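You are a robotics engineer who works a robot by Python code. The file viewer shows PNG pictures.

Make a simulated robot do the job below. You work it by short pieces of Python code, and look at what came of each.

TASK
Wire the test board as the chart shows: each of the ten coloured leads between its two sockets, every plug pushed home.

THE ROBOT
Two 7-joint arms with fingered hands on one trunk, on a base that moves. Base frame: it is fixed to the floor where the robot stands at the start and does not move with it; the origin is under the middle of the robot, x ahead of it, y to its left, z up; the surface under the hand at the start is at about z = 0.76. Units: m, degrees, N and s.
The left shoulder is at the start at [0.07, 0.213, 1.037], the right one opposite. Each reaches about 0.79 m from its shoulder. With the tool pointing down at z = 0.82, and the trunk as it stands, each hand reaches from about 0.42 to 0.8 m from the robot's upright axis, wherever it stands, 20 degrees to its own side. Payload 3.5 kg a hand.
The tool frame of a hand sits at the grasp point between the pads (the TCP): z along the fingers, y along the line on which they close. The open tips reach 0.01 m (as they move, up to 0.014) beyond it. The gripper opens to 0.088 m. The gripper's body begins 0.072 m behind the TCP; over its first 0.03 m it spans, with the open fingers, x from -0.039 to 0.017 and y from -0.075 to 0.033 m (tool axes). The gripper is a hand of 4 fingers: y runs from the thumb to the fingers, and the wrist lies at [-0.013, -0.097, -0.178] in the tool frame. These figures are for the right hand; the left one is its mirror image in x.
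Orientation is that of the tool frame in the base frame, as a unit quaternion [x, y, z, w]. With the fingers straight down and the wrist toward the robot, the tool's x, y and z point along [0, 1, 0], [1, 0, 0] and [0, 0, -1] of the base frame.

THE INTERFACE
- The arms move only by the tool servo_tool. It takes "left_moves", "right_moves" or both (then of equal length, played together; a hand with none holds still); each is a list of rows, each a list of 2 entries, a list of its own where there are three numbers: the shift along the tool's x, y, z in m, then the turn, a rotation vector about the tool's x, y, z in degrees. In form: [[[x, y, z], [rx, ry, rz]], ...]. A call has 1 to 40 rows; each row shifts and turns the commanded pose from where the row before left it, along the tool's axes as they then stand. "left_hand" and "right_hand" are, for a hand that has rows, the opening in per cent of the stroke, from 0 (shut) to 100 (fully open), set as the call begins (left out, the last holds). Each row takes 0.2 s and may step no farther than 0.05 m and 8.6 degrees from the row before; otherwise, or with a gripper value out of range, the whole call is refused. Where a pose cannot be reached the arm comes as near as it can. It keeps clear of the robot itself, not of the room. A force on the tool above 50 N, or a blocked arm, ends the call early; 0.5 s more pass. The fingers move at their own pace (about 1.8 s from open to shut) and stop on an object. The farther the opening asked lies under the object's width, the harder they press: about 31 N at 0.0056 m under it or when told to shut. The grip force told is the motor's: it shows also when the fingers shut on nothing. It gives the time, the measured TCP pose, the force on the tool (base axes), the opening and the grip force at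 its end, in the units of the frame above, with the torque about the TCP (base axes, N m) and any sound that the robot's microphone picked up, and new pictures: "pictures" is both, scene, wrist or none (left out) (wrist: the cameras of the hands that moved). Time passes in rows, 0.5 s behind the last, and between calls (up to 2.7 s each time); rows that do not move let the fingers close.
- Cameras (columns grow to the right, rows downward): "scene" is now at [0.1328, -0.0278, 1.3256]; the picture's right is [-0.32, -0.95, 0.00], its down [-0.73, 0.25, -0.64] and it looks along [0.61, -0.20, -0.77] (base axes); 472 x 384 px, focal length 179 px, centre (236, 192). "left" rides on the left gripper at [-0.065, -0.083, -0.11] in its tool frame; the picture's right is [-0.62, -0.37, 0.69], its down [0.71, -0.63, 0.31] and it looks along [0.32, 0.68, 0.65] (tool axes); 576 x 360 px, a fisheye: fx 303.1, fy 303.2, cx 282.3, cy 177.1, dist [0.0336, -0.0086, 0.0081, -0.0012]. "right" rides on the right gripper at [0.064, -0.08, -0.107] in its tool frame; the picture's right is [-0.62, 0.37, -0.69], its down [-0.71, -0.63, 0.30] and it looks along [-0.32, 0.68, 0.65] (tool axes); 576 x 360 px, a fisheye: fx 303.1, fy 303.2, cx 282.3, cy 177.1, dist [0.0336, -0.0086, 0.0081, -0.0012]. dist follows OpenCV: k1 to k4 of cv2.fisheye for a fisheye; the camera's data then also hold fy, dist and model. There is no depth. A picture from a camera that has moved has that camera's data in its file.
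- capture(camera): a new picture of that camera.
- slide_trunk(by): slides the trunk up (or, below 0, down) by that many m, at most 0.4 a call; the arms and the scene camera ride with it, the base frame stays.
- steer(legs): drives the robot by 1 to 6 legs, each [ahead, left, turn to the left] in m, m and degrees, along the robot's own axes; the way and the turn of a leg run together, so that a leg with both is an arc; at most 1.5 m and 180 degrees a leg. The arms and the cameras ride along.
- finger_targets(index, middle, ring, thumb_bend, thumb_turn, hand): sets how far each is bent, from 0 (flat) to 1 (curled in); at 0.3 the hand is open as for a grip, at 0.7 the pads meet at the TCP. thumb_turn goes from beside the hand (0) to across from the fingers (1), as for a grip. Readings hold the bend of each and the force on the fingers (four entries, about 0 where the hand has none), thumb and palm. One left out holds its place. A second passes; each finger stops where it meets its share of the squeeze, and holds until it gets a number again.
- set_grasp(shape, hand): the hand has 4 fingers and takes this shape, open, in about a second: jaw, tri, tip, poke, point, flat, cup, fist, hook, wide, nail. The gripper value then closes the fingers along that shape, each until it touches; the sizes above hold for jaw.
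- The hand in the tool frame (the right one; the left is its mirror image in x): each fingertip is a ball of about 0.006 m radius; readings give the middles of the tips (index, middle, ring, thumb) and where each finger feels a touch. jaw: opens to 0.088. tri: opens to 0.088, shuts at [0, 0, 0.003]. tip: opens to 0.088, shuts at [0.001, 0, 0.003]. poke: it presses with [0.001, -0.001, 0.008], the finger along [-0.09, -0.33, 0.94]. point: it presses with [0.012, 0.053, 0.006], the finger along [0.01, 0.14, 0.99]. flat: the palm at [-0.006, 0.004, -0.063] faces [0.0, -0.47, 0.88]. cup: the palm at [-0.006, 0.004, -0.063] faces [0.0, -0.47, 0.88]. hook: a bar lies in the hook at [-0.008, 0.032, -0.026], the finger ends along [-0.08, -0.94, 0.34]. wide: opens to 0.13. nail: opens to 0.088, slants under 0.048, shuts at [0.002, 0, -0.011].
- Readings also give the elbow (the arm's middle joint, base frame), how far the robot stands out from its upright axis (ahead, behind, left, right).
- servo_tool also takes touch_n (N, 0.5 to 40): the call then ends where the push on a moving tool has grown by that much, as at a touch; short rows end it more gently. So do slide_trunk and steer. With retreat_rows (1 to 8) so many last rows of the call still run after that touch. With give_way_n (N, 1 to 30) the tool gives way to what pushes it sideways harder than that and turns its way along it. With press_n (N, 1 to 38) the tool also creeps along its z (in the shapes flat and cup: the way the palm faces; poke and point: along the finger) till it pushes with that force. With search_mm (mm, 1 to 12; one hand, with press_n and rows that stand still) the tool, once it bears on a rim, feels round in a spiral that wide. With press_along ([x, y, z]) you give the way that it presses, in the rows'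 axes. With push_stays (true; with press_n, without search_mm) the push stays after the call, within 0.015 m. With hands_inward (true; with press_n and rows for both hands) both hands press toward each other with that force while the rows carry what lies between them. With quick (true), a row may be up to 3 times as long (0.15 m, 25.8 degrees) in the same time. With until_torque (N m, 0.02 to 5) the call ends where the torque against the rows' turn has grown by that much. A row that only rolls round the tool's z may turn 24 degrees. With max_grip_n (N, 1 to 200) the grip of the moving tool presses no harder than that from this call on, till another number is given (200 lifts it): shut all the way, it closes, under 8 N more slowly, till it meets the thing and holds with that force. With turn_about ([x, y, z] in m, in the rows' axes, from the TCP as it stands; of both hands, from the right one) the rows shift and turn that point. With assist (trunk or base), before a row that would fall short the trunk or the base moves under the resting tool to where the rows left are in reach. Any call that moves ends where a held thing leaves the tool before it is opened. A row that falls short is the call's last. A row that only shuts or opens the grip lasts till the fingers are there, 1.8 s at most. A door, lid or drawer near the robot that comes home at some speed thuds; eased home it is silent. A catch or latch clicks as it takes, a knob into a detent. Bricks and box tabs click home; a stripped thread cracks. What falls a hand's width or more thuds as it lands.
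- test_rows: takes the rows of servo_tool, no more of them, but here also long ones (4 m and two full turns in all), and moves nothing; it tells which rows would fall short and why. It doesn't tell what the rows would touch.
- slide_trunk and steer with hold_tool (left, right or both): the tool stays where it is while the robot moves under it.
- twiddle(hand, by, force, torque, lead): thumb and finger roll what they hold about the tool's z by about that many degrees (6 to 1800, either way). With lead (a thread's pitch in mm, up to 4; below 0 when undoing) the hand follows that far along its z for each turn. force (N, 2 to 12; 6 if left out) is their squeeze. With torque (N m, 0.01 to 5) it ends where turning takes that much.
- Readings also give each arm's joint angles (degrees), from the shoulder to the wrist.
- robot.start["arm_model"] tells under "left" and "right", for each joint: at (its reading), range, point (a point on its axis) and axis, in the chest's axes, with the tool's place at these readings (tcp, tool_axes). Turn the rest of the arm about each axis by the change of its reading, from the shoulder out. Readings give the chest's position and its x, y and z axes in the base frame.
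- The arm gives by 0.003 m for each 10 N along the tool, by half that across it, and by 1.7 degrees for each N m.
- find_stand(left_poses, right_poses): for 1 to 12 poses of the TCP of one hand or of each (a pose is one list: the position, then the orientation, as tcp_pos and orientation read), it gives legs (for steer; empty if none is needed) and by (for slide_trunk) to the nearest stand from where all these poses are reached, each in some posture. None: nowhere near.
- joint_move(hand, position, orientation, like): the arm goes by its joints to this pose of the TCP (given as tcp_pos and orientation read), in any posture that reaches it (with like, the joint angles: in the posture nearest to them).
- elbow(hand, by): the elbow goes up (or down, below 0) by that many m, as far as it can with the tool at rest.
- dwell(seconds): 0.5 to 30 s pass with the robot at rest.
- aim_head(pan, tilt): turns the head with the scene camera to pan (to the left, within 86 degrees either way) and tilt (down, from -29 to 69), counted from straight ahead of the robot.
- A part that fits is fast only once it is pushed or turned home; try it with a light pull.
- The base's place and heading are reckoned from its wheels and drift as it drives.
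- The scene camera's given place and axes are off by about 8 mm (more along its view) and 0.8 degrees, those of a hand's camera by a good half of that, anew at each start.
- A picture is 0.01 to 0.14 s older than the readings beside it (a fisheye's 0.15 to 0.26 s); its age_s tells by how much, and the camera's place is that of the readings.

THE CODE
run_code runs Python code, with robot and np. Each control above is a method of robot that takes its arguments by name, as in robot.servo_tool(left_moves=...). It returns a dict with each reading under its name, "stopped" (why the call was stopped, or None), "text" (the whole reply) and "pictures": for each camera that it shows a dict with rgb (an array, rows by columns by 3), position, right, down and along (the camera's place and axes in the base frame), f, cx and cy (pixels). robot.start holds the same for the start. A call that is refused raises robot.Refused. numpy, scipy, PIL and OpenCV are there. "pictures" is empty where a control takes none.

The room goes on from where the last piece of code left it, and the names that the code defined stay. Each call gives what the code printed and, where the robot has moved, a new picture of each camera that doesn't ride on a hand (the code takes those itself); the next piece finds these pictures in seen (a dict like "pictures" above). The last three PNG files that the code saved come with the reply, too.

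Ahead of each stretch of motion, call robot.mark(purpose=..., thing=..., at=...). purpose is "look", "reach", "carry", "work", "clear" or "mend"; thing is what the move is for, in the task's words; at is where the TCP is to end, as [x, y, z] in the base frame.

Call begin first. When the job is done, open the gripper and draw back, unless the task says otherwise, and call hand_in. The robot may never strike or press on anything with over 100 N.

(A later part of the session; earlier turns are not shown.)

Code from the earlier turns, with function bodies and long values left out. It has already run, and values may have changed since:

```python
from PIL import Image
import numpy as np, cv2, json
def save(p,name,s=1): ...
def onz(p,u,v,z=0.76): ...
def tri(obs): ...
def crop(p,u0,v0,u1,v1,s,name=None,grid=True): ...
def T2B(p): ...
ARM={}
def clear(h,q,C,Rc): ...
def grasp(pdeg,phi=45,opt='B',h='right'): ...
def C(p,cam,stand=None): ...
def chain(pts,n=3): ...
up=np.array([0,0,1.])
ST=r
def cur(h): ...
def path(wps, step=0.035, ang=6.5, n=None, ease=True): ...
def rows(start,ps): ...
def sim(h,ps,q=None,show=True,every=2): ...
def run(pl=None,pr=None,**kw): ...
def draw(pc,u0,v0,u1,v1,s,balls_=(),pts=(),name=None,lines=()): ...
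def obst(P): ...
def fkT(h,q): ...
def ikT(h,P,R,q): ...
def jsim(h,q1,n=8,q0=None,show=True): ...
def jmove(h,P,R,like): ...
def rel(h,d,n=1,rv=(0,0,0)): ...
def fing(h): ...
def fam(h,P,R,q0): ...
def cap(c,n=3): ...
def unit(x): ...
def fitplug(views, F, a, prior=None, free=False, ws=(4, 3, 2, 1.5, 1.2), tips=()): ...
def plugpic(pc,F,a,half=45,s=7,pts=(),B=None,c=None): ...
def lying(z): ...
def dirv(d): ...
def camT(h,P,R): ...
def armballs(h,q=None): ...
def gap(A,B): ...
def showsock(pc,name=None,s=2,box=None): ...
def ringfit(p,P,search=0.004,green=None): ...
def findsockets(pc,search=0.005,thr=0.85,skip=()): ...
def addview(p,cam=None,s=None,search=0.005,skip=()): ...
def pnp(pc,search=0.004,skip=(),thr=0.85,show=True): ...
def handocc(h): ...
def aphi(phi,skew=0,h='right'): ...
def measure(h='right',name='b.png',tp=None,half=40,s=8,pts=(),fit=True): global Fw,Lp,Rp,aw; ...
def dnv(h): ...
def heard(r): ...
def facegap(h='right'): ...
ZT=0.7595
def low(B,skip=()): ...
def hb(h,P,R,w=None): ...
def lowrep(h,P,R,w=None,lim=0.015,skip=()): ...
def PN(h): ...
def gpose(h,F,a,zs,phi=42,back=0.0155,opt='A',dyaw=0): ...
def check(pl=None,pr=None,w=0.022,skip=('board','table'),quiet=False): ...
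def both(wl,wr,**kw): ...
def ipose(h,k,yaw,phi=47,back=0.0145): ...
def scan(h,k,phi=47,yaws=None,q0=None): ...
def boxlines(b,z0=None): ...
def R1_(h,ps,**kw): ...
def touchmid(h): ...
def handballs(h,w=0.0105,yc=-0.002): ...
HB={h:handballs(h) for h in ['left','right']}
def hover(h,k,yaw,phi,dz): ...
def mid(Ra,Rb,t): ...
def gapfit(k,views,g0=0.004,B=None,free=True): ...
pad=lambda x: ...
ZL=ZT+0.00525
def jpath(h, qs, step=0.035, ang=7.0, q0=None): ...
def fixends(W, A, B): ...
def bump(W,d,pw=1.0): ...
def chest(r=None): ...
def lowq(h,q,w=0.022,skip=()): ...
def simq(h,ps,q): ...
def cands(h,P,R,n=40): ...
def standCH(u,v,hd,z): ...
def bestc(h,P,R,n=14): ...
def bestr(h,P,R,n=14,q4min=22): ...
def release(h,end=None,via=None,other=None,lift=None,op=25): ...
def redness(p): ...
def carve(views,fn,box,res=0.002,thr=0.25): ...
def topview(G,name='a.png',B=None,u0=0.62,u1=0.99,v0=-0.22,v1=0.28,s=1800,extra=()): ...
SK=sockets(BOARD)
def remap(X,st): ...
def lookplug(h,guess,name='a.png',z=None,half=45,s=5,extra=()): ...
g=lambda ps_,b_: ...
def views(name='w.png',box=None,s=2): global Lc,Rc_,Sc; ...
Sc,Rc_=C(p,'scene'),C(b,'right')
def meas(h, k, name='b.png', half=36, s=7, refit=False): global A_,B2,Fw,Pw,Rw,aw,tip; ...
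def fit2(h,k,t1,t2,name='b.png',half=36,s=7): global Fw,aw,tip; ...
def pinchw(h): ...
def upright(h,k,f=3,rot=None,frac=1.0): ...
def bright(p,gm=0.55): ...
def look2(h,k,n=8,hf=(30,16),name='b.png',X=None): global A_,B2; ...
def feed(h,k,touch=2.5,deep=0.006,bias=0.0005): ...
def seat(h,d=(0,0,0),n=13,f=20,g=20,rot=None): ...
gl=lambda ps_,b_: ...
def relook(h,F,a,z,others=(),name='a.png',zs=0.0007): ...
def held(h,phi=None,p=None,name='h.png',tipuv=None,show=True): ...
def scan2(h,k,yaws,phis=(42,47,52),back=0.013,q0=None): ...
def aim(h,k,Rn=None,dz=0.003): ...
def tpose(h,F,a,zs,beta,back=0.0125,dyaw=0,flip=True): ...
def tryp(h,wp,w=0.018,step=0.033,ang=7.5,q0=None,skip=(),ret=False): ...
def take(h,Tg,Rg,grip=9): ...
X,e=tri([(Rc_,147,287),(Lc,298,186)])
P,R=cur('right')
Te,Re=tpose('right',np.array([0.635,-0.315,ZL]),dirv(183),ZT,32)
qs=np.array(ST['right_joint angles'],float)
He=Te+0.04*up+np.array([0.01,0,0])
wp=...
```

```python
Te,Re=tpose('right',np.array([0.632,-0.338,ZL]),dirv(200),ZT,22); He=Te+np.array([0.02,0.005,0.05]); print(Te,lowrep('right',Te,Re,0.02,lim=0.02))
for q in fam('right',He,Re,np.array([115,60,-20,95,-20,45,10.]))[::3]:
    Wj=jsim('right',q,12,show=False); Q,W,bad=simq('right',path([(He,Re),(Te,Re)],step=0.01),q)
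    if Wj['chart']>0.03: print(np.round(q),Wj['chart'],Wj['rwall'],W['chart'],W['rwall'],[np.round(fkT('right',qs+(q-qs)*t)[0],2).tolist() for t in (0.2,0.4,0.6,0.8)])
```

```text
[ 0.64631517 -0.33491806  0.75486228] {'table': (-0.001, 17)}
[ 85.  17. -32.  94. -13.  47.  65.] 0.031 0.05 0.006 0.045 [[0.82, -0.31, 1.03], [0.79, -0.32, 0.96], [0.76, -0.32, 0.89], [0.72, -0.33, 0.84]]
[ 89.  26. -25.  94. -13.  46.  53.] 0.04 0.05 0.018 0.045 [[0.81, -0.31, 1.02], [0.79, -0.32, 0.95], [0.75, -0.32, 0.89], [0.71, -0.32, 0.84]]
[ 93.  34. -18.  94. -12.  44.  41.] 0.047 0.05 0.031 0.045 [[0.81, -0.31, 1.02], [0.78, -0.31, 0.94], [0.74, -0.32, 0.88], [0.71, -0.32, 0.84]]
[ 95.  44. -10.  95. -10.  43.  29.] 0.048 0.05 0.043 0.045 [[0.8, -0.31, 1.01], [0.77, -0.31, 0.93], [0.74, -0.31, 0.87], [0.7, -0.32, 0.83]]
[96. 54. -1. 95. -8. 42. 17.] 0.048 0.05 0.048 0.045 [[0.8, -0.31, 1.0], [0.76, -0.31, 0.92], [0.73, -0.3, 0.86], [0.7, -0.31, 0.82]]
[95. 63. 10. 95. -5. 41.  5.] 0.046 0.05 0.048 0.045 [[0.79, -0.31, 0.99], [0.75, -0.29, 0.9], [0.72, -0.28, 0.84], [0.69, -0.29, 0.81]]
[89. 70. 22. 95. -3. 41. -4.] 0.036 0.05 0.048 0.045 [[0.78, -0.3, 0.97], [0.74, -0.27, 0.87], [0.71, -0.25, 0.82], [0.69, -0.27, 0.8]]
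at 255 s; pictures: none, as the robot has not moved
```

```python
wp=[(P,R),(np.array([0.88,-0.305,1.10]),g(20,14)),(np.array([0.885,-0.305,1.075]),g(20,15)),(np.array([0.85,-0.308,1.045]),g(20,17)),(np.array([0.80,-0.312,1.0]),g(20,19))]
pr,Q=tryp('right',wp,w=0.012,step=0.013,ang=4,skip=('table',),ret=True)
qe,e=ikT('right',He,Re,np.array([96,52,-3,95,-8,42,19.])); print(jsim('right',qe,6,q0=Q[-1]))
robot.mark(purpose='carry',thing='pink lead, out of the way of the yellow plugs',at=list(T2B(Te)))
r=run(pr=pr); fing('right'); b=cap('right',1); save(b,'a.png')
print(jsim('right',qe,6,show=False))
```

```text
16 rows {'rwall': 0.068} {} end [108.  -5. -55.  98. -27.  17.  73.] lim [52. 14. 86. 46. 52. 98. 93.] dq 4 
[ 0.8   -0.312  1.   ] {'rwall': 0.068}
[ 0.767 -0.316  0.94 ] {'rwall': 0.06}
[ 0.738 -0.314  0.892] {'chart': 0.098, 'rwall': 0.059}
[ 0.714 -0.311  0.855] {'chart': 0.074, 'rwall': 0.062}
[ 0.694 -0.31   0.828] {'chart': 0.058, 'rwall': 0.063}
[ 0.68  -0.315  0.812] {'chart': 0.049, 'rwall': 0.06}
[ 0.666 -0.33   0.805] {'chart': 0.048, 'rwall': 0.05}
{'chart': 0.048, 'sheet': 0.53, 'rwall': 0.05, 'bwall': 0.179}
t 258.7 stopped None base [0.3423, 0.1115, -18.5] chest [0.3435, 0.1084, 1.2684]
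right T [ 0.8011 -0.3145  1.0003] F [0.5, 0.8, -1.0] w 0.007 gf 5.5 q [107.9, -5.2, -55.7, 97.9, -28.1, 17.1, 72.9] elbT [ 0.641 -0.027  1.344]
  err right [ 1.1 -2.5  0.3] [0.1 0.4 0.3]
right ff [3.8, 0.0, 0.0, 0.0, 3.9, 0.1] tips [0.003, 0.008, -0.0106] [0.0026, -0.0108, -0.0122] ['right_touch: [[0.0034, 0.005, -0.0097], -, -, [0.0027, -0.0067, -0.011]]']
{'chart': 0.049, 'sheet': 0.531, 'rwall': 0.049, 'bwall': 0.18}
at 259 s; pictures: scene, a.png
```

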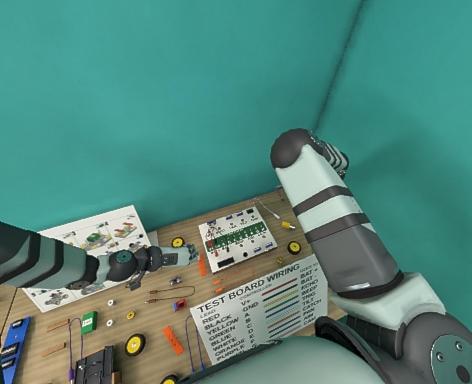

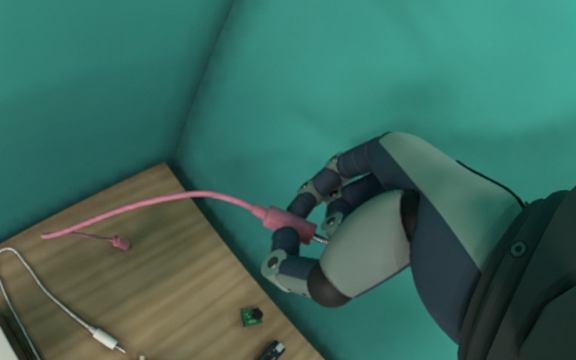

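```python
p=cap('scene'); a=cap('left'); b=cap('right'); Sc,Lc,Rc_=C(p,'scene'),C(a,'left'),C(b,'right')
Image.fromarray(np.hstack([crop(b,0,170,200,330,3),crop(a,250,140,350,260,4)])).save('a.png')
for uv in ((131,247),(113,240),(45,237)): print(np.round(onz(Rc_,*uv,ZL),3))
```

```text
[ 0.897 -0.293  0.765]
[ 0.916 -0.278  0.765]
[ 0.96  -0.205  0.765]
at 260 s; pictures: a.png
```

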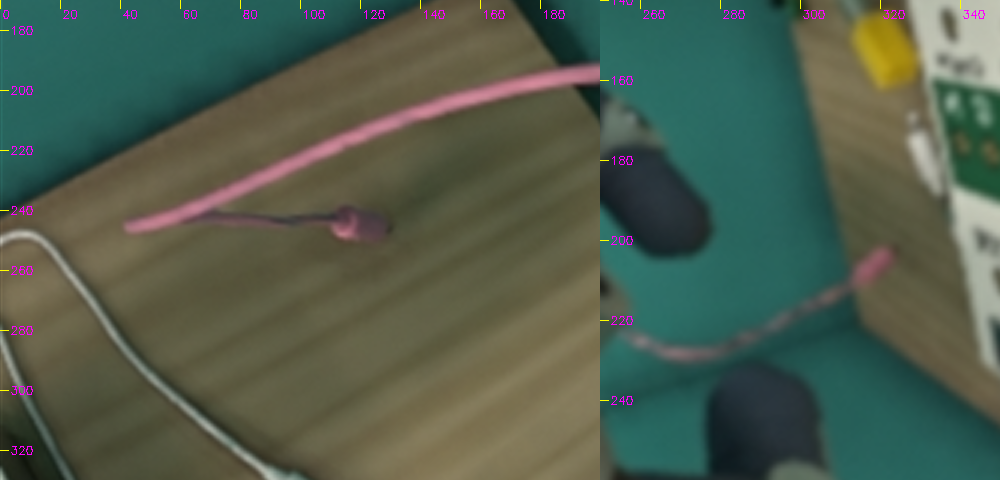

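```python
Te,Re=tpose('right',np.array([0.555,-0.326,ZL]),dirv(192),ZT,28); print(Te,lowrep('right',Te,Re,0.02,lim=0.02))
M=np.array([0.665,-0.34,0.865]); Rm=g(18,24); qs=np.array(ST['right_joint angles'],float)
ps=path([(M,Rm),(np.array([0.60,-0.335,0.82]),Re),(Te+np.array([0.002,0,0.02]),Re),(Te,Re)],step=0.014)
for q in fam('right',M,Rm,np.array([115,60,-20,95,-20,45,10.]))[::3]:
    Wj=jsim('right',q,12,show=False); Q,W,bad=simq('right',ps,q)
    if Wj['chart']>0.03 and W['chart']>0.02: print(np.round(q),Wj['chart'],Wj['rwall'],W['chart'],W['rwall'],np.round(Q[-1]),[np.round(fkT('right',qs+(q-qs)*t)[0],2).tolist() for t in (0.25,0.5,0.75)])
```

```text
[ 0.57070213 -0.32470709  0.75513133] {'table': (-0.001, 17)}
[103.  31. -29. 104. -18.  44.  42.] 0.056 0.039 0.033 0.041 [ 74.  40. -12.  94. -22.  61.  42.] [[0.76, -0.33, 0.96], [0.73, -0.34, 0.92], [0.7, -0.34, 0.89]]
[109.  42. -23. 104. -14.  43.  30.] 0.056 0.034 0.033 0.041 [ 74.  48.  -6.  93. -27.  58.  29.] [[0.76, -0.33, 0.96], [0.72, -0.34, 0.92], [0.69, -0.34, 0.89]]
[114.  53. -16. 104.  -9.  41.  18.] 0.056 0.028 0.033 0.041 [ 73.  55.   2.  93. -30.  56.  17.] [[0.75, -0.34, 0.95], [0.71, -0.35, 0.91], [0.68, -0.35, 0.88]]
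[119.  65.  -9. 104.  -3.  41.   6.] 0.056 0.023 0.033 0.041 [ 70.  61.   9.  93. -32.  54.   9.] [[0.74, -0.35, 0.95], [0.7, -0.35, 0.91], [0.67, -0.35, 0.88]]
[123.  77.  -2. 104.   2.  41.  -6.] 0.056 0.02 0.033 0.042 [ 68.  63.  13.  93. -32.  53.   5.] [[0.73, -0.35, 0.94], [0.69, -0.36, 0.9], [0.67, -0.34, 0.87]]
[120.  86.   9. 104.   7.  41. -15.] 0.054 0.03 0.033 0.041 [ 68.  63.  14.  93. -32.  52.   5.] [[0.72, -0.35, 0.93], [0.68, -0.34, 0.87], [0.67, -0.33, 0.86]]
[110.  88.  21. 104.   7.  41. -17.] 0.04 0.041 0.033 0.041 [ 67.  64.  15.  93. -32.  52.   3.] [[0.72, -0.33, 0.9], [0.68, -0.3, 0.84], [0.67, -0.3, 0.84]]
at 260 s; pictures: none, as the robot has not moved
```

```python
qm,e=ikT('right',M,Rm,np.array([107,38,-25,104,-15,43,34.]))
r=jmove('right',M,Rm,qm); fing('right')
ps=path([cur('right'),(np.array([0.60,-0.335,0.82]),Re),(Te+np.array([0.002,0,0.02]),Re),(Te+0.004*up,Re)],step=0.016)
Q,W,bad=simq('right',ps,r['right_joint angles']); print(W)
if min(W.values())>0.02:
    r=run(pr=ps); fing('right'); print(heard(r)); views(box=(220,170,400,320))
```

```text
t 261.8 stopped None base [0.3423, 0.1115, -18.5] chest [0.343, 0.1075, 1.266]
right T [ 0.6654 -0.3396  0.8641] F [-0.6, -0.4, -0.2] w 0.0069 gf 5.5 q [108.3, 38.2, -25.3, 104.7, -15.2, 43.0, 33.4] elbT [ 0.569 -0.22   1.311]
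  err [ 0.4  0.4 -0.9] [0.  0.4 0.1] {'chart': 0.057, 'sheet': 0.653, 'rwall': 0.04, 'bwall': 0.321}
right ff [3.8, 0.0, 0.1, 0.0, 3.8, 0.0] tips [0.003, 0.008, -0.0106] [0.0026, -0.0108, -0.0122] ['right_touch: [[0.0025, 0.0045, -0.0096], -, -, [0.0027, -0.0063, -0.0109]]']
{'chart': 0.033, 'sheet': 0.65, 'rwall': 0.042, 'bwall': 0.328}
t 265.0 stopped None base [0.3423, 0.1115, -18.5] chest [0.3425, 0.1075, 1.266]
right T [ 0.5698 -0.3257  0.7606] F [1.0, -0.1, -0.4] w 0.0072 gf 3.4 q [75.9, 45.9, -10.1, 95.3, -28.5, 59.8, 31.3] elbT [ 0.537 -0.241  1.191]
  err right [-0.9 -0.9  1.5] [ 0.1 -0.2 -0.1]
right ff [3.5, 0.0, 0.1, 0.1, 3.5, 0.0] tips [0.0027, 0.0081, -0.0108] [0.0032, -0.0119, -0.0107] ['right_touch: [[0.0026, 0.0051, -0.0097], -, -, [0.0017, -0.0061, -0.0112]]']
[]
at 265 s; pictures: scene, w.png
```

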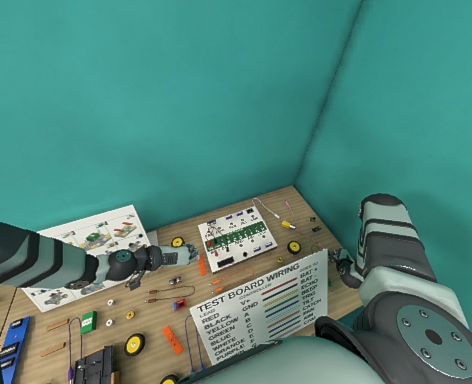

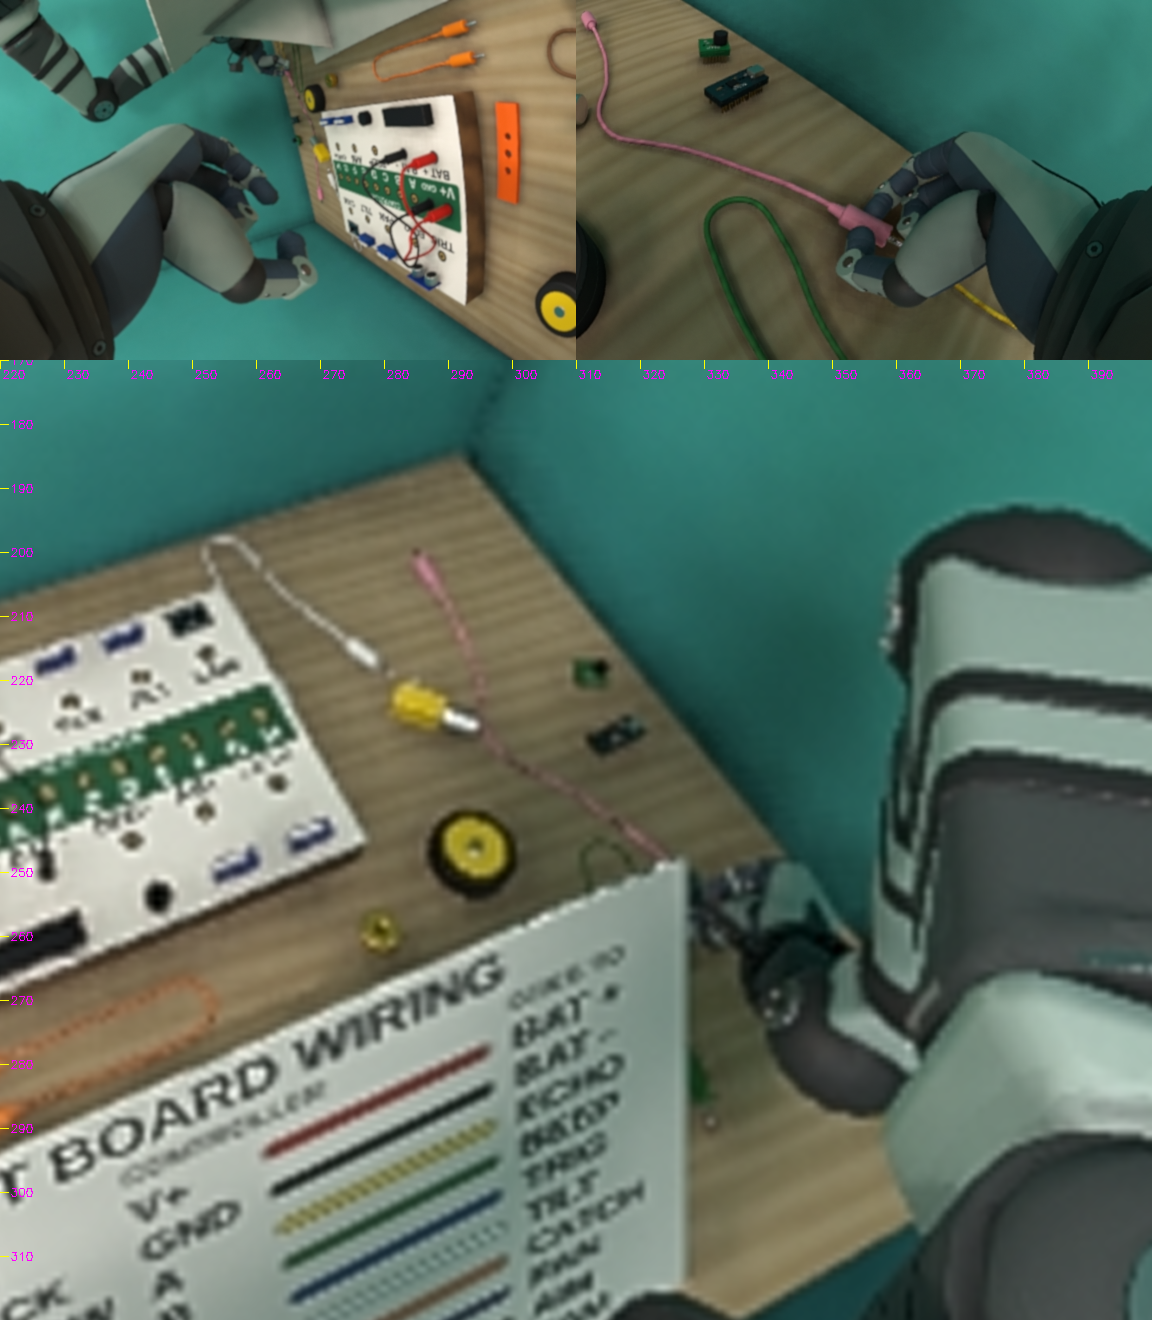

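```python
def handballs(h,w=0.0105,yc=-0.002):
    g_=w/2; ty=yc+g_+0.0055
    b=np.vstack([chain([(-0.013,-0.064,-0.134,0.038),(-0.01,-0.04,-0.10,0.031),(-0.01,-0.015,-0.082,0.025),(-0.01,0.008,-0.068,0.02)]),
      chain([(0.008,0.018,-0.062,0.011),(-0.027,0.018,-0.064,0.011)]),
      np.array([[0.068,-0.087,-0.114,0.017],[0.047,-0.085,-0.124,0.011],[0.028,-0.08,-0.13,0.011]]),
      chain([(0.002,yc-g_-0.006,-0.0112,0.006),(0.002,yc-g_-0.022,-0.013,0.009),(0.002,yc-g_-0.022,-0.04,0.009),(0.002,-0.028,-0.065,0.014)]),
      chain([(0.002,ty,-0.0105,0.0055),(0.002,ty+0.013,-0.020,0.0075),(0.005,ty+0.018,-0.038,0.0085),(0.008,0.018,-0.06,0.01)]),
      chain([(-0.0075,-0.002,-0.042,0.006),(-0.008,0.008,-0.029,0.0075),(-0.009,0.023,-0.034,0.0085)]),
      chain([(-0.021,-0.006,-0.048,0.006),(-0.022,0.003,-0.033,0.0075),(-0.0235,0.017,-0.0335,0.0085)])])
    if h=='left': b[:,0]*=-1
    return b
def iposeB(h,k,yaw,phi,back=0.013):
    R=grasp(yaw,90-phi,'A',h); return SK[k]+back*up-R@PN(h),R
for yaw in (30,45,60,75,90,105):
    t=''
    for phi in (42,48,54):
        P_,R_=iposeB('right','A',yaw,phi); L_=low(hb('right',P_,R_,0.012),('table',)); bd=L_.pop('board'); m=min(L_,key=lambda x:L_[x][0]); t+=' | %d: board %.3f %s %.3f (%d)'%(phi,bd[0],m,*L_[m])
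    c,q=bestr('right',*iposeB('right','A',yaw,48),8); print(yaw,t,'arm %.3f'%c,np.round(q) if q is not None else None)
Fy=np.array([0.4015,-0.339,ZL]); P,R=cur('right')
for phi,dy in ((30,0),(30,-10),(24,0),(24,-10),(33,-15)):
    Tg,Rg=gpose('right',Fy,dirv(180),ZT,phi,back=0.0165,opt='B',dyaw=dy); Hv=Tg+0.04*up
    wp=[(P,R),(P+0.03*up,R),(np.array([0.51,-0.34,0.815]),mid(R,Rg,0.3)),(Hv+np.array([0.01,0,0.005]),mid(R,Rg,0.9)),(Hv,Rg),(Tg,Rg)]; print(phi,dy,end=' '); ps=tryp('right',wp,step=0.025,skip=('table',))
```

```text
30  | 42: board 0.001 BAT- -0.007 (5) | 48: board 0.004 BAT- -0.003 (5) | 54: board 0.006 GND 0.001 (17) arm 0.037 [66. 10. 58. 83. 49. 73. 54.]
45  | 42: board 0.001 BAT- -0.000 (23) | 48: board 0.004 BAT- 0.004 (5) | 54: board 0.006 BAT- 0.007 (5) arm 0.031 [69. 20. 46. 91. -6. 67.  2.]
60  | 42: board 0.001 BAT- 0.002 (22) | 48: board 0.004 BAT- 0.004 (22) | 54: board 0.006 BAT- 0.007 (22) arm 0.010 [ 63.  29.  51.  91. -24.  49. -29.]
75  | 42: board 0.001 BAT- 0.008 (20) | 48: board 0.004 BAT- 0.010 (20) | 54: board 0.006 BAT- 0.010 (20) arm 0.067 [ 83. -19. -20.  87. -32.  56.  39.]
90  | 42: board 0.001 BAT- 0.012 (19) | 48: board 0.004 BAT- 0.011 (19) | 54: board 0.006 BAT- 0.011 (19) arm 0.061 [ 78.  20.  22.  80. -35.  19. -21.]
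105  | 42: board 0.001 BAT- 0.013 (17) | 48: board 0.004 BAT- 0.013 (17) | 54: board 0.006 BAT- 0.013 (17) arm 0.080 [ 78.  14.  11.  68. -44.   4. -18.]
30 0 13 rows {'chart': -0.012, 'rwall': 0.05} {} end [77. 37.  1. 94. 40. 15. 51.] lim [ 68.  60. 125.  31.  42.  55. 121.] dq 12 
30 -10 13 rows {'chart': -0.001, 'rwall': 0.049} {} end [78. 39.  1. 90. 40.  5. 54.] lim [ 67.  62. 126.  31.  42.  55. 118.] dq 12 
24 0 12 rows {'chart': -0.002, 'rwall': 0.05} {} end [78. 41.  1. 97. 38. 23. 53.] lim [ 69.  64. 124.  30.  45.  55. 119.] dq 13 
24 -10 12 rows {'chart': 0.006, 'rwall': 0.049} {} end [79. 42.  2. 94. 39. 13. 56.] lim [ 67.  65. 125.  31.  43.  55. 116.] dq 13 
33 -15 13 rows {'chart': 0.004, 'rwall': 0.047} {} end [77. 38.  2. 86. 41. -3. 54.] lim [ 66.  61. 127.  32.  41.  55. 118.] dq 13
at 265 s; pictures: none, as the robot has not moved
```

```python
Tg,Rg=gpose('right',Fy,dirv(180),ZT,30,back=0.0165,opt='B',dyaw=-8); Hv=Tg+0.045*up; qs=np.array(ST['right_joint angles'],float)
U=P+np.array([-0.01,-0.005,0.05]); Qu,W,bad=simq('right',path([(P,R),(U,R)],step=0.015),qs); print(np.round(Qu[-1]),W)
for q in fam('right',Hv,Rg,np.array([78,45,1,94,39,13,56.]))[::3]:
    Wj=jsim('right',q,12,q0=Qu[-1],show=False); Q,W,bad=simq('right',path([(Hv,Rg),(Tg,Rg)],step=0.01),q); lo=min((lowq('right',Qu[-1]+(q-Qu[-1])*t) for t in np.linspace(0,1,13)),key=lambda x:x[1])
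    if W['chart']>0.01: print(np.round(q),'j',Wj['chart'],Wj['rwall'],lo,'s',W['chart'],W['rwall'],np.round(Q[-1]))
```

```text
[ 86.  43. -25. 105. -40.  61.  27.] {'chart': 0.036, 'sheet': 0.654, 'rwall': 0.055, 'bwall': 0.382}
[87. 55. 14. 99. 59. 18. 43.] j 0.015 0.049 ('table', -0.006) s 0.012 0.049 [75. 50. 18. 89. 53. 14. 44.]
[83. 62. 26. 97. 67. 22. 39.] j 0.02 0.049 ('table', -0.012) s 0.017 0.049 [72. 55. 28. 87. 59. 19. 39.]
[76. 67. 38. 96. 72. 26. 35.] j 0.017 0.049 ('table', -0.019) s 0.022 0.049 [67. 60. 39. 86. 64. 23. 35.]
[69. 70. 50. 95. 76. 29. 33.] j 0.008 0.049 ('table', -0.028) s 0.027 0.049 [61. 63. 49. 85. 68. 26. 32.]
[60. 72. 62. 94. 80. 32. 31.] j -0.004 0.049 ('table', -0.037) s 0.032 0.049 [54. 65. 61. 84. 71. 30. 29.]
[52. 73. 74. 94. 83. 35. 30.] j -0.016 0.049 ('table', -0.046) s 0.036 0.049 [47. 67. 72. 84. 74. 33. 26.]
at 265 s; pictures: none, as the robot has not moved
```

```python
out=[]; U=P+np.array([-0.015,-0.01,0.07]); Qu,W,bad=simq('right',path([(P,R),(U,R)],step=0.015),qs); qu=Qu[-1]
for phi in (24,29):
  for dy in (-8,-16):
    Tg,Rg=gpose('right',Fy,dirv(180),ZT,phi,back=0.0165,opt='B',dyaw=dy)
    for hz,dv in ((0.06,-0.01),(0.10,-0.012)):
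      Hv=Tg+np.array([0,dv,hz]); dn=path([(Hv,Rg),(Tg+0.02*up,Rg),(Tg,Rg)],step=0.015); seen_=[]
      for q0_ in cands('right',Hv,Rg,12):
        for q in fam('right',Hv,Rg,q0_)[::4]:
            if any(np.abs(q-s).max()<10 for s in seen_): continue
            seen_.append(q)
            if np.abs(q-qu).max()>110: continue
            Q,W,bad=simq('right',dn,q)
            if bad>1e-3 or W['chart']<0.015: continue
            Wj=jsim('right',q,8,q0=qu,show=False); lo=min(lowq('right',qu+(q-qu)*t)[1] for t in np.linspace(0,1,9)); rg=ARM['right']['rng']; m=np.minimum(np.array(Q)-rg[:,0],rg[:,1]-np.array(Q)).min()
            out.append((min(W['chart'],Wj['chart'],Wj['rwall'],lo,0.002*m+0.01),phi,dy,hz,np.round(q),W['chart'],Wj['chart'],Wj['rwall'],lo,round(m)))
out.sort(key=lambda t:-t[0])
for x in out[:10]: print(x)
```

```text
(0.022, 24, -16, 0.1, array([112.,  62.,  -2., 108.,  61.,  17.,  46.]), 0.022, 0.052, 0.036, 0.037, 24)
(0.016, 29, -16, 0.1, array([107.,  56.,  -2., 105.,  59.,   9.,  45.]), 0.016, 0.047, 0.036, 0.029, 26)
(0.015, 24, -8, 0.06, array([ 96.,  61.,   8., 104.,  56.,  24.,  43.]), 0.015, 0.03, 0.039, 0.016, 28)
(0.015, 24, -8, 0.1, array([113.,  66.,  -1., 110.,  63.,  25.,  40.]), 0.015, 0.048, 0.037, 0.041, 22)
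(0.012, 24, -16, 0.06, array([ 96.,  60.,   8., 101.,  57.,  16.,  47.]), 0.022, 0.038, 0.038, 0.012, 28)
(0.005, 29, -16, 0.06, array([93., 57.,  9., 97., 58., 10., 44.]), 0.019, 0.036, 0.038, 0.005, 26)
at 265 s; pictures: none, as the robot has not moved
```

```python
Tg,Rg=gpose('right',Fy,dirv(180),ZT,26,back=0.0165,opt='B',dyaw=-15); Hv=Tg+np.array([0,-0.012,0.10]); dn=path([(Hv,Rg),(Tg+0.04*up+np.array([0,-0.003,0]),Rg)],step=0.02)
bq=None
for q in fam('right',Hv,Rg,np.array([112,62,-2,108,61,17,46.])):
    Q,W,bad=simq('right',dn+path([dn[-1],(Tg,Rg)],step=0.015),q); Wj=jsim('right',q,8,q0=qu,show=False); lo=min(lowq('right',qu+(q-qu)*t)[1] for t in np.linspace(0,1,9)); m=84-np.array(Q)[:,4].max()
    s_=min(W['chart'],Wj['chart'],Wj['rwall'],lo,0.002*m)
    if bad<1e-3 and (bq is None or s_>bq[0]): bq=(s_,q,W,Wj,lo)
print(bq)
r=run(pr=rel('right',[0,0,-0.004],1))
robot.mark(purpose='clear',thing='pink lead',at=list(T2B(U)))
P,R=cur('right'); r=run(pr=[(P,R),(P,R)]+path([(P,R),(P+0.02*up,R),(U,R)],step=0.02),right_hand=19); fing('right')
Wj=jsim('right',bq[1],8,show=False); print(Wj)
if min(Wj.values())>0.022:
    robot.mark(purpose='reach',thing='yellow lead, first plug',at=list(T2B(Tg)))
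    r=jmove('right',Hv,Rg,bq[1]); r=run(pr=dn+[dn[-1]]); print({k:round(v,3) for k,v in clear('right',np.array(r['right_joint angles']),*chest()).items()})
    o,pcr=lookplug('right',[(Fy,dirv(180)),(Fy+np.array([0,-0.029,0]),dirv(180))],s=4)
```

```text
(0.024, array([108.30049471,  70.79869368,  11.07549359, 105.0747074 ,
        72.0880902 ,  20.55016533,  40.01605626]), {'chart': 0.024, 'sheet': 0.652, 'rwall': 0.037, 'bwall': 0.403}, {'chart': 0.048, 'sheet': 0.662, 'rwall': 0.036, 'bwall': 0.376}, 0.029)
t 265.7 stopped None base [0.3423, 0.1115, -18.5] chest [0.342, 0.1098, 1.2666]
right T [ 0.5695 -0.3249  0.7578] F [0.0, 0.7, 0.2] w 0.0076 gf 4.0 q [74.9, 45.9, -9.0, 94.3, -27.9, 59.6, 31.6] elbT [ 0.534 -0.24   1.183]
  err right [-0.3  0.7  1.2] [-0.  -0.   0.1]
t 268.7 stopped None base [0.3423, 0.1115, -18.5] chest [0.343, 0.1098, 1.2663]
right T [ 0.5548 -0.3375  0.827 ] F [0.9, 0.1, -0.4] w 0.0173 gf 0.1 q [87.5, 42.6, -30.3, 107.4, -46.6, 60.9, 24.1] elbT [ 0.551 -0.236  1.233]
  err right [-0.  -1.9 -3.6] [ 0.1  0.  -0.1]
right ff [0.1, 0.1, 0.0, 0.0, 0.0, 0.1] tips [0.0025, 0.0142, -0.0105] [0.0015, -0.0155, -0.0123] []
{'chart': 0.046, 'sheet': 0.661, 'rwall': 0.039, 'bwall': 0.379}
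t 271.9 stopped None base [0.3423, 0.1115, -18.5] chest [0.3428, 0.1097, 1.2668]
right T [ 0.4092 -0.3516  0.8564] F [-0.8, -0.1, 0.2] w 0.0173 gf 0.0 q [109.1, 70.4, 9.5, 105.4, 71.2, 20.5, 40.1] elbT [ 0.45  -0.298  1.274]
  err [-1.8 -0.4 -0.6] [0.1 0.  0. ] {'chart': 0.053, 'sheet': 0.666, 'rwall': 0.038, 'bwall': 0.405}
t 274.1 stopped None base [0.3423, 0.1115, -18.5] chest [0.3429, 0.1098, 1.2668]
right T [ 0.4116 -0.3415  0.7964] F [-0.6, 0.3, 0.2] w 0.0173 gf 0.1 q [86.7, 60.0, 17.6, 96.4, 59.2, 16.8, 44.9] elbT [ 0.496 -0.275  1.228]
  err right [ 0.6  0.7 -0.6] [0.2 0.  0.1]
{'chart': 0.028, 'sheet': 0.664, 'rwall': 0.047, 'bwall': 0.404}
[ 0.3998 -0.3381  0.7648] yaw 175.8 [(12, 12)]
[ 0.3997 -0.3678  0.7648] yaw 178.1 [(14, 14)]
at 274 s; pictures: scene, a.png
```

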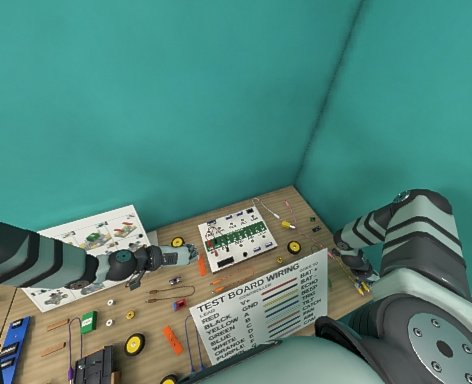

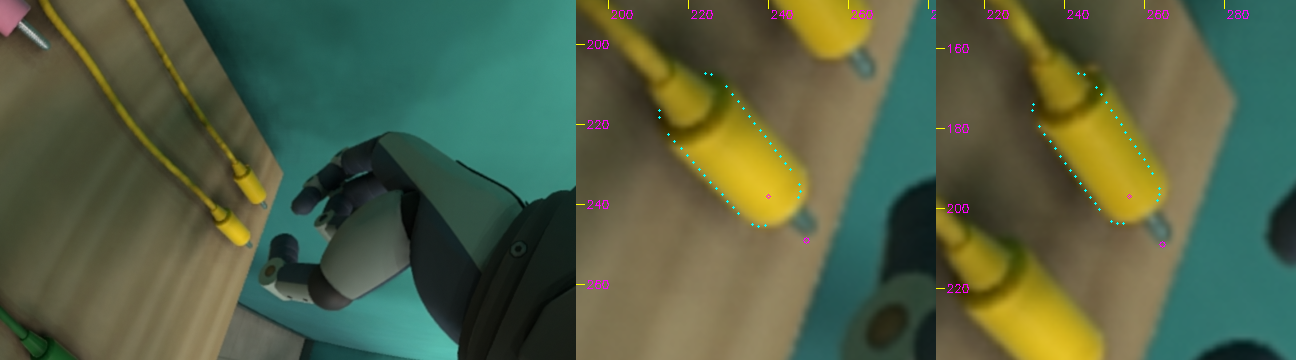

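```python
def slipin(h,Tg,Rg,off=0.009,touch=3.5):
    P,R=cur(h); s=-Rg[:,1]; s=unit([s[0],s[1],0])
    ps=path([(P,R),(Tg+off*s+0.014*up,Rg)],step=0.008,ease=False)
    ps+=[(Tg+a_*s+b_*up,Rg) for a_,b_ in ((off,0.011),(off,0.008),(off,0.0055),(off-0.003,0.005),(off-0.006,0.0045),(0.002,0.003),(0.001,0.001),(0.001,-0.001),(0.001,-0.003),(0.001,-0.005))]
    r=R1_(h,ps,touch_n=touch); P,R=cur(h); print('pinch rel plan mm',np.round((P-Tg)*1e3,1)); fing(h); return P[2]-Tg[2]
Fy=np.array([0.3997,-0.339,ZL]); Tg,Rg=gpose('right',Fy,dirv(179),ZT,26,back=0.0155,opt='B',dyaw=-13)
Q,W,bad=simq('right',path([cur('right'),(Tg+0.009*dirv(76)+0.005*up,Rg),(Tg,Rg)],step=0.01),ST['right_joint angles']); print(W)
dz=slipin('right',Tg,Rg); b=cap('right'); Image.fromarray(np.hstack([b['rgb'],crop(b,230,160,350,280,3)])).save('a.png')
```

```text
{'chart': 0.015, 'sheet': 0.646, 'rwall': 0.048, 'bwall': 0.404}
t 277.0 stopped stopped in row 11 (right hand): the force on the tool changed by as much as was asked; the commanded pose now lies on the row's line, as far along as the tool got base [0.3423, 0.1115, -18.5] chest [0.3431, 0.1103, 1.2668]
right T [ 0.4117 -0.337   0.7642] F [1.1, 0.9, 0.8] w 0.0166 gf 0.1 q [77.3, 54.7, 20.3, 90.9, 54.8, 15.6, 47.6] elbT [ 0.514 -0.257  1.201]
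  err right [ 3.2  1.6 12.2] [-0.4  0.1 -0.3]
pinch rel plan mm [3.5 2.6 7.2]
right ff [1.7, 0.0, 0.0, 0.0, 0.0, 0.0] tips [0.0024, 0.0141, -0.0103] [0.0015, -0.0155, -0.0123] ['right_touch: [[0.003, 0.0297, -0.0112], -, -, -]']
at 277 s; pictures: scene, a.png
```

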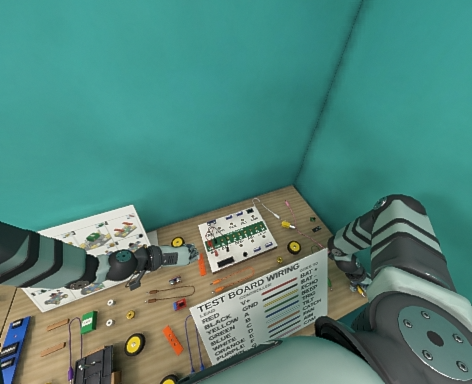

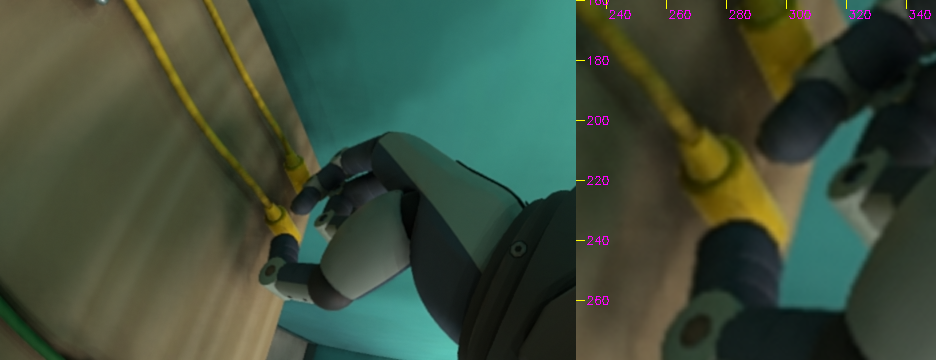

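```python
P,R=cur('right'); q=np.array(ST['right_joint angles'],float)
def chartclr(h,q):
    b=armballs(h,q); d=obst(b[:,:3])['chart']-b[:,3]; i=d.argmin(); return round(float(d[i]),3),int(i),np.round(b[i],3)
print(chartclr('right',q),len(armballs('right'))-len(HB['right']))
c0=P+R@PN('right')
for dyaw,dphi in ((0,0),(-6,0),(-6,-3),(-10,0)):
    Rn=grasp(166+dyaw,26+dphi,'B','right'); cn=c0+0.0125*dirv(80)+np.array([-0.002,0,-0.007]); qn,e=ikT('right',cn-Rn@PN('right'),Rn,q); print(dyaw,dphi,np.round(qn),chartclr('right',qn))
p=cap('scene'); pc=C(p,'scene'); a=cap('left'); lc=C(a,'left')
Image.fromarray(np.hstack([draw(pc,310,220,390,310,6,balls_=armballs('right')[8:22]),draw(lc,130,0,310,135,4,balls_=armballs('right')[8:22])])).save('a.png')
```

```text
(0.017, 13, array([ 0.545, -0.235,  0.981,  0.04 ])) 19
0 0 [75. 53. 21. 90. 55. 15. 49.] (0.008, 13, array([ 0.547, -0.226,  0.973,  0.04 ]))
-6 0 [75. 54. 23. 88. 55. 10. 50.] (0.016, 13, array([ 0.554, -0.234,  0.974,  0.04 ]))
-6 -3 [76. 55. 23. 90. 54. 14. 52.] (0.016, 13, array([ 0.546, -0.234,  0.978,  0.04 ]))
-10 0 [75. 54. 24. 86. 56.  7. 51.] (0.021, 12, array([ 0.552, -0.242,  1.005,  0.042]))
at 277 s; pictures: a.png
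```

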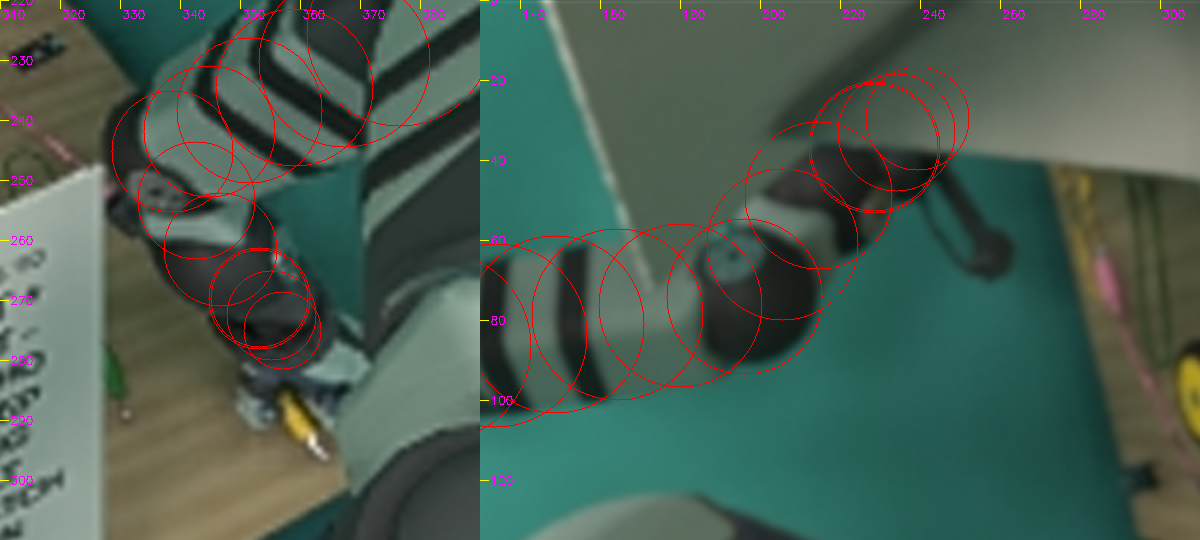

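```python
Rn=grasp(159,26,'B','right'); PNr=PN('right'); ps=[]
for i in range(1,5):
    Ri=mid(R,Rn,i/4); ps.append((c0+(0.0135*dirv(80)+np.array([-0.002,0,0]))*i/4-0.001*up-Ri@PNr,Ri))
Pn=ps[-1][0]
ps+=[(Pn-0.001*up,Rn),(Pn-0.003*up-0.001*dirv(80),Rn)]+[(Pn-z_*up-0.002*dirv(80),Rn) for z_ in (0.005,0.007,0.009,0.011)]
r=run(pr=ps,touch_n=3.5); print('pinch',cur('right')[0]+cur('right')[1]@PNr,chartclr('right',np.array(r['right_joint angles']))); fing('right')
b=cap('right'); p=cap('scene'); Image.fromarray(np.hstack([crop(b,230,160,350,280,4),crop(p,335,265,383,313,10)])).save('a.png')
```

```text
t 279.6 stopped stopped in row 10 (right hand): the force on the tool changed by as much as was asked; the commanded pose now lies on the row's line, as far along as the tool got base [0.3423, 0.1115, -18.5] chest [0.3431, 0.1098, 1.2667]
right T [ 0.4107 -0.3242  0.758 ] F [-0.3, -0.2, 1.7] w 0.0173 gf 0.1 q [75.9, 54.4, 22.5, 88.9, 55.0, 10.1, 50.7] elbT [ 0.512 -0.256  1.195]
  err right [-1.   0.6  5.8] [ 0.3 -0.3  0.2]
pinch [ 0.41766545 -0.3247311   0.76677622] (0.018, 13, array([ 0.551, -0.236,  0.977,  0.04 ]))
right ff [1.6, 0.1, 0.0, 0.1, 0.1, 0.0] tips [0.0023, 0.0139, -0.0109] [0.0015, -0.0155, -0.0123] ['right_touch: [[0.0048, 0.0101, -0.0042], -, -, -]']
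at 280 s; pictures: scene, a.png
```

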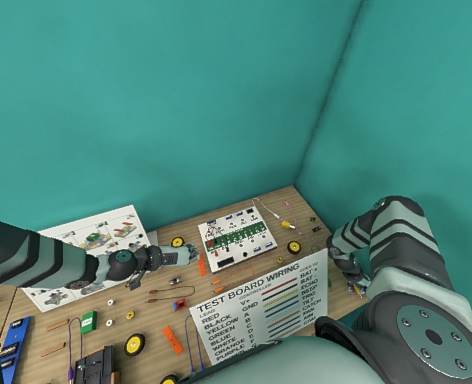

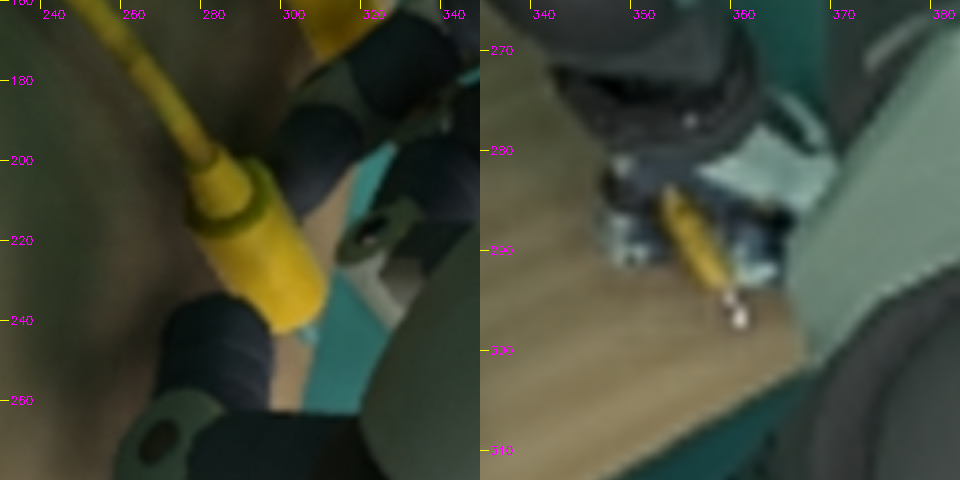

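```python
pc=C(b,'right'); sp=C(p,'scene'); c=cur('right')[0]+cur('right')[1]@PNr
F,a,q=fitplug([(pc,None)],np.array([0.40,-0.323,ZL]),dirv(172),prior=lying(ZL),ws=(6,4,3,2,1.5,1.2),tips=[(pc,308,244.5)]); print(F,np.degrees(np.arctan2(a[1],a[0])),q,'along',(F-c)@a,'side',np.cross(a,c-F)[2])
Image.fromarray(np.hstack([plugpic(bright(pc,0.7),F,a,45,5),plugpic(sp,F,a,15,15)])).save('a.png')
```

```text
[ 0.39472275 -0.32819821  0.764764  ] 178.0225250565674 [(18, 17)] along 0.02280899223855706 side -0.004256724857648843
at 280 s; pictures: a.png
```

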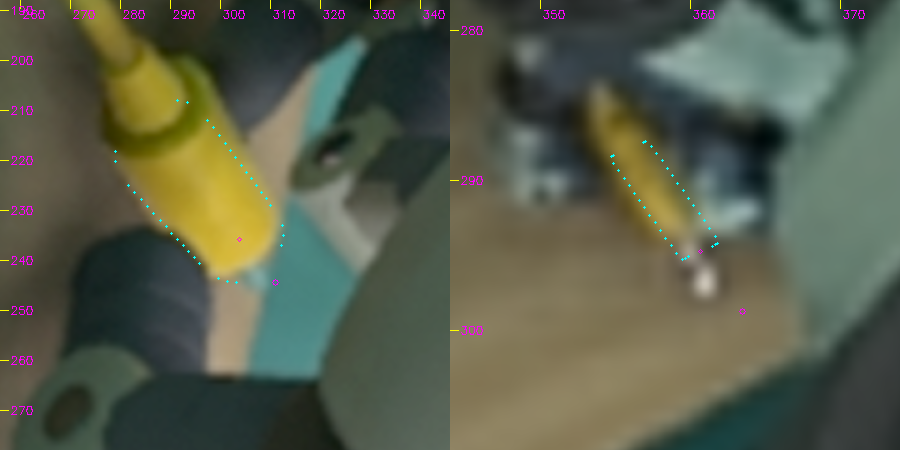

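```python
h='right'; ps=rel(h,[-0.0025,-0.001,0],1)*4
r=R1_(h,ps,right_hand=0,max_grip_n=9,press_n=2.5,press_along=dnv(h)); fing(h)
b=cap('right'); p=cap('scene'); Image.fromarray(np.hstack([crop(bright(b,0.7),230,160,350,280,4),crop(p,335,265,383,313,10)])).save('a.png')
```

```text
t 280.9 stopped None base [0.3423, 0.1115, -18.5] chest [0.3432, 0.1101, 1.2668]
right T [ 0.4086 -0.3259  0.7572] F [0.1, 0.1, 1.5] w 0.0093 gf 4.0 q [75.8, 54.6, 22.4, 88.9, 54.8, 10.3, 50.6] elbT [ 0.511 -0.26   1.195]
  err right [ 0.4 -0.7 -0.8] [0. 0. 0.]
right ff [4.4, 0.0, 0.1, 0.0, 2.7, 0.0] tips [0.0033, 0.0097, -0.0111] [0.0022, -0.0123, -0.0128] ['right_touch: [[0.0033, 0.0042, -0.0086], -, -, [0.0032, -0.0078, -0.0118]]']
at 281 s; pictures: scene, a.png
```

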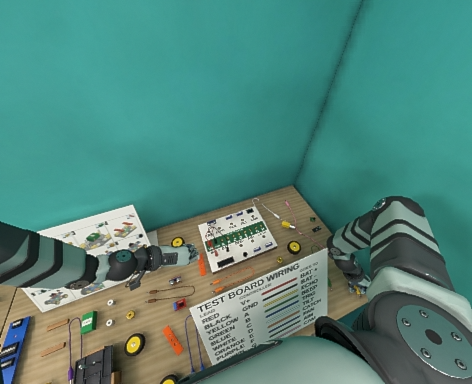

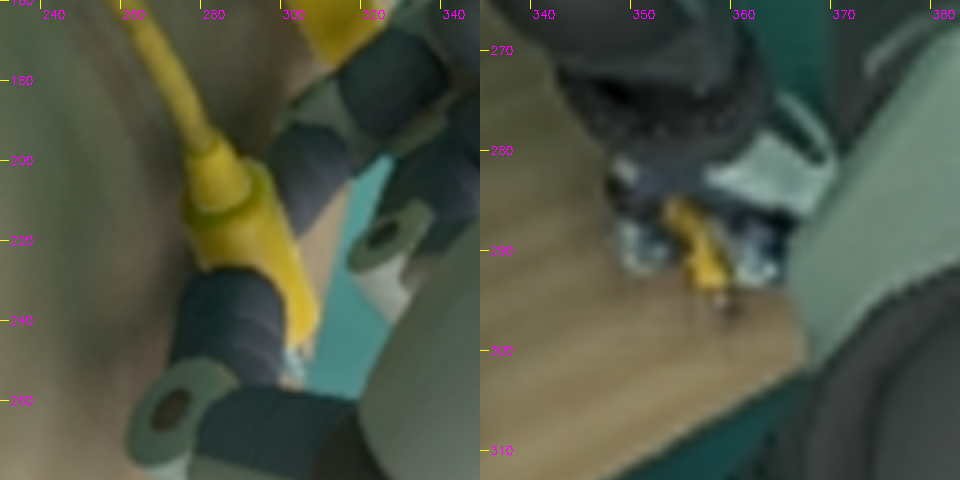

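```python
P,R=cur('right')
wp=[(P,R),(P+np.array([0,-0.004,0.025]),R),(np.array([0.435,-0.348,0.85]),g(-15,-18)),(np.array([0.51,-0.345,0.96]),g(0,0)),(np.array([0.61,-0.32,1.075]),g(25,15)),(np.array([0.71,-0.25,1.125]),g(55,28)),(np.array([0.79,-0.15,1.125]),g(80,35))]
pr,Q=tryp('right',wp,w=0.012,step=0.022,ang=6,skip=('table',),ret=True); sim('right',pr,every=4); t=robot.test_rows(right_moves=rows(cur('right'),pr)); print(t['text'][:200])
```

```text
31 rows {'chart': 0.023, 'rwall': 0.04} {} end [154.  35. -25. 107. -30. -13. -10.] lim [  1.  48.  96.  11.   7.  81. 122.] dq 19 
0 [ 0.409 -0.328  0.769] [78. 56. 22. 90. 56. 11. 50.] elb [ 0.51 -0.26  1.21] chart 0.023 
4 [ 0.434 -0.348  0.848] [109.  71.  11. 106.  68.  25.  44.] elb [ 0.45 -0.3   1.27] rwall 0.040 
8 [ 0.48  -0.347  0.921] [158.  71. -25. 122.  68.  34.  39.] elb [ 0.4  -0.3   1.34] rwall 0.044 
12 [ 0.533 -0.342  0.991] [169.  51. -39. 131.  41.  31.  28.] elb [ 0.4  -0.26  1.43] rwall 0.049 
16 [ 0.589 -0.327  1.057] [169.  31. -48. 133.   8.  22.  14.] elb [ 0.41 -0.19  1.5 ] rwall 0.056 
20 [ 0.652 -0.297  1.104] [169.  25. -51. 128. -15.  10.   1.] elb [ 0.42 -0.17  1.52] rwall 0.073 
24 [ 0.717 -0.243  1.125] [167.  30. -44. 120. -25.  -1.  -7.] elb [ 0.42 -0.18  1.5 ] rwall 0.114 
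28 [ 0.772 -0.178  1.125] [158.  34. -30. 111. -29. -10.  -9.] elb [ 0.46 -0.2   1.48] rwall 0.120 
30 [ 0.79  -0.15   1.125] [154.  35. -25. 107. -30. -13. -10.] elb [ 0.48 -0.2   1.47] rwall 0.126 
right clear {'chart': 0.023, 'sheet': 0.554, 'rwall': 0.04, 'bwall': 0.171} end q [154.  35. -25. 107. -30. -13. -10.]
every row is in reach
right fingertips at the last pose, as now bent (base frame): [[0.726, -0.368, 1.135], [0.703, -0.387, 1.156], [0.695, -0.4, 1.154], [0.706, -0.36, 1.135]]
at 281 s; pictures: scene
```

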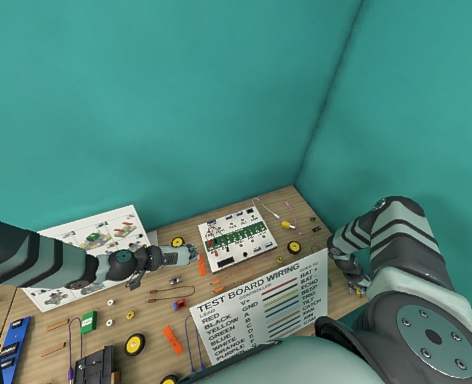

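```python
robot.mark(purpose='carry',thing='yellow lead',at=list(T2B(pr[-1][0])))
r=run(pr=[(P,R),(P+0.004*up,R),(P+np.array([0,-0.002,0.012]),R),(P+np.array([0,-0.004,0.022]),R),(P+np.array([0.001,-0.006,0.03]),R)],right_hand=0,max_grip_n=10); fing('right')
b=cap('right'); p=cap('scene'); Image.fromarray(np.hstack([crop(bright(b,0.7),230,160,350,280,4),crop(p,335,265,383,313,10)])).save('a.png')
```

```text
t 282.4 stopped None base [0.3423, 0.1115, -18.5] chest [0.343, 0.1098, 1.2667]
right T [ 0.4081 -0.3317  0.7882] F [-0.5, 0.2, 0.3] w 0.0082 gf 4.2 q [84.2, 59.1, 19.4, 94.4, 58.5, 12.1, 48.8] elbT [ 0.499 -0.271  1.221]
  err right [-1.5  0.2  1. ] [0.3 0.1 0.1]
right ff [3.1, 0.0, 0.1, 0.0, 3.2, 0.0] tips [0.0033, 0.0097, -0.0111] [0.0022, -0.0123, -0.0128] ['right_touch: [[0.0023, 0.0051, -0.0085], -, -, [0.0025, -0.0075, -0.0112]]']
at 283 s; pictures: scene, a.png
```

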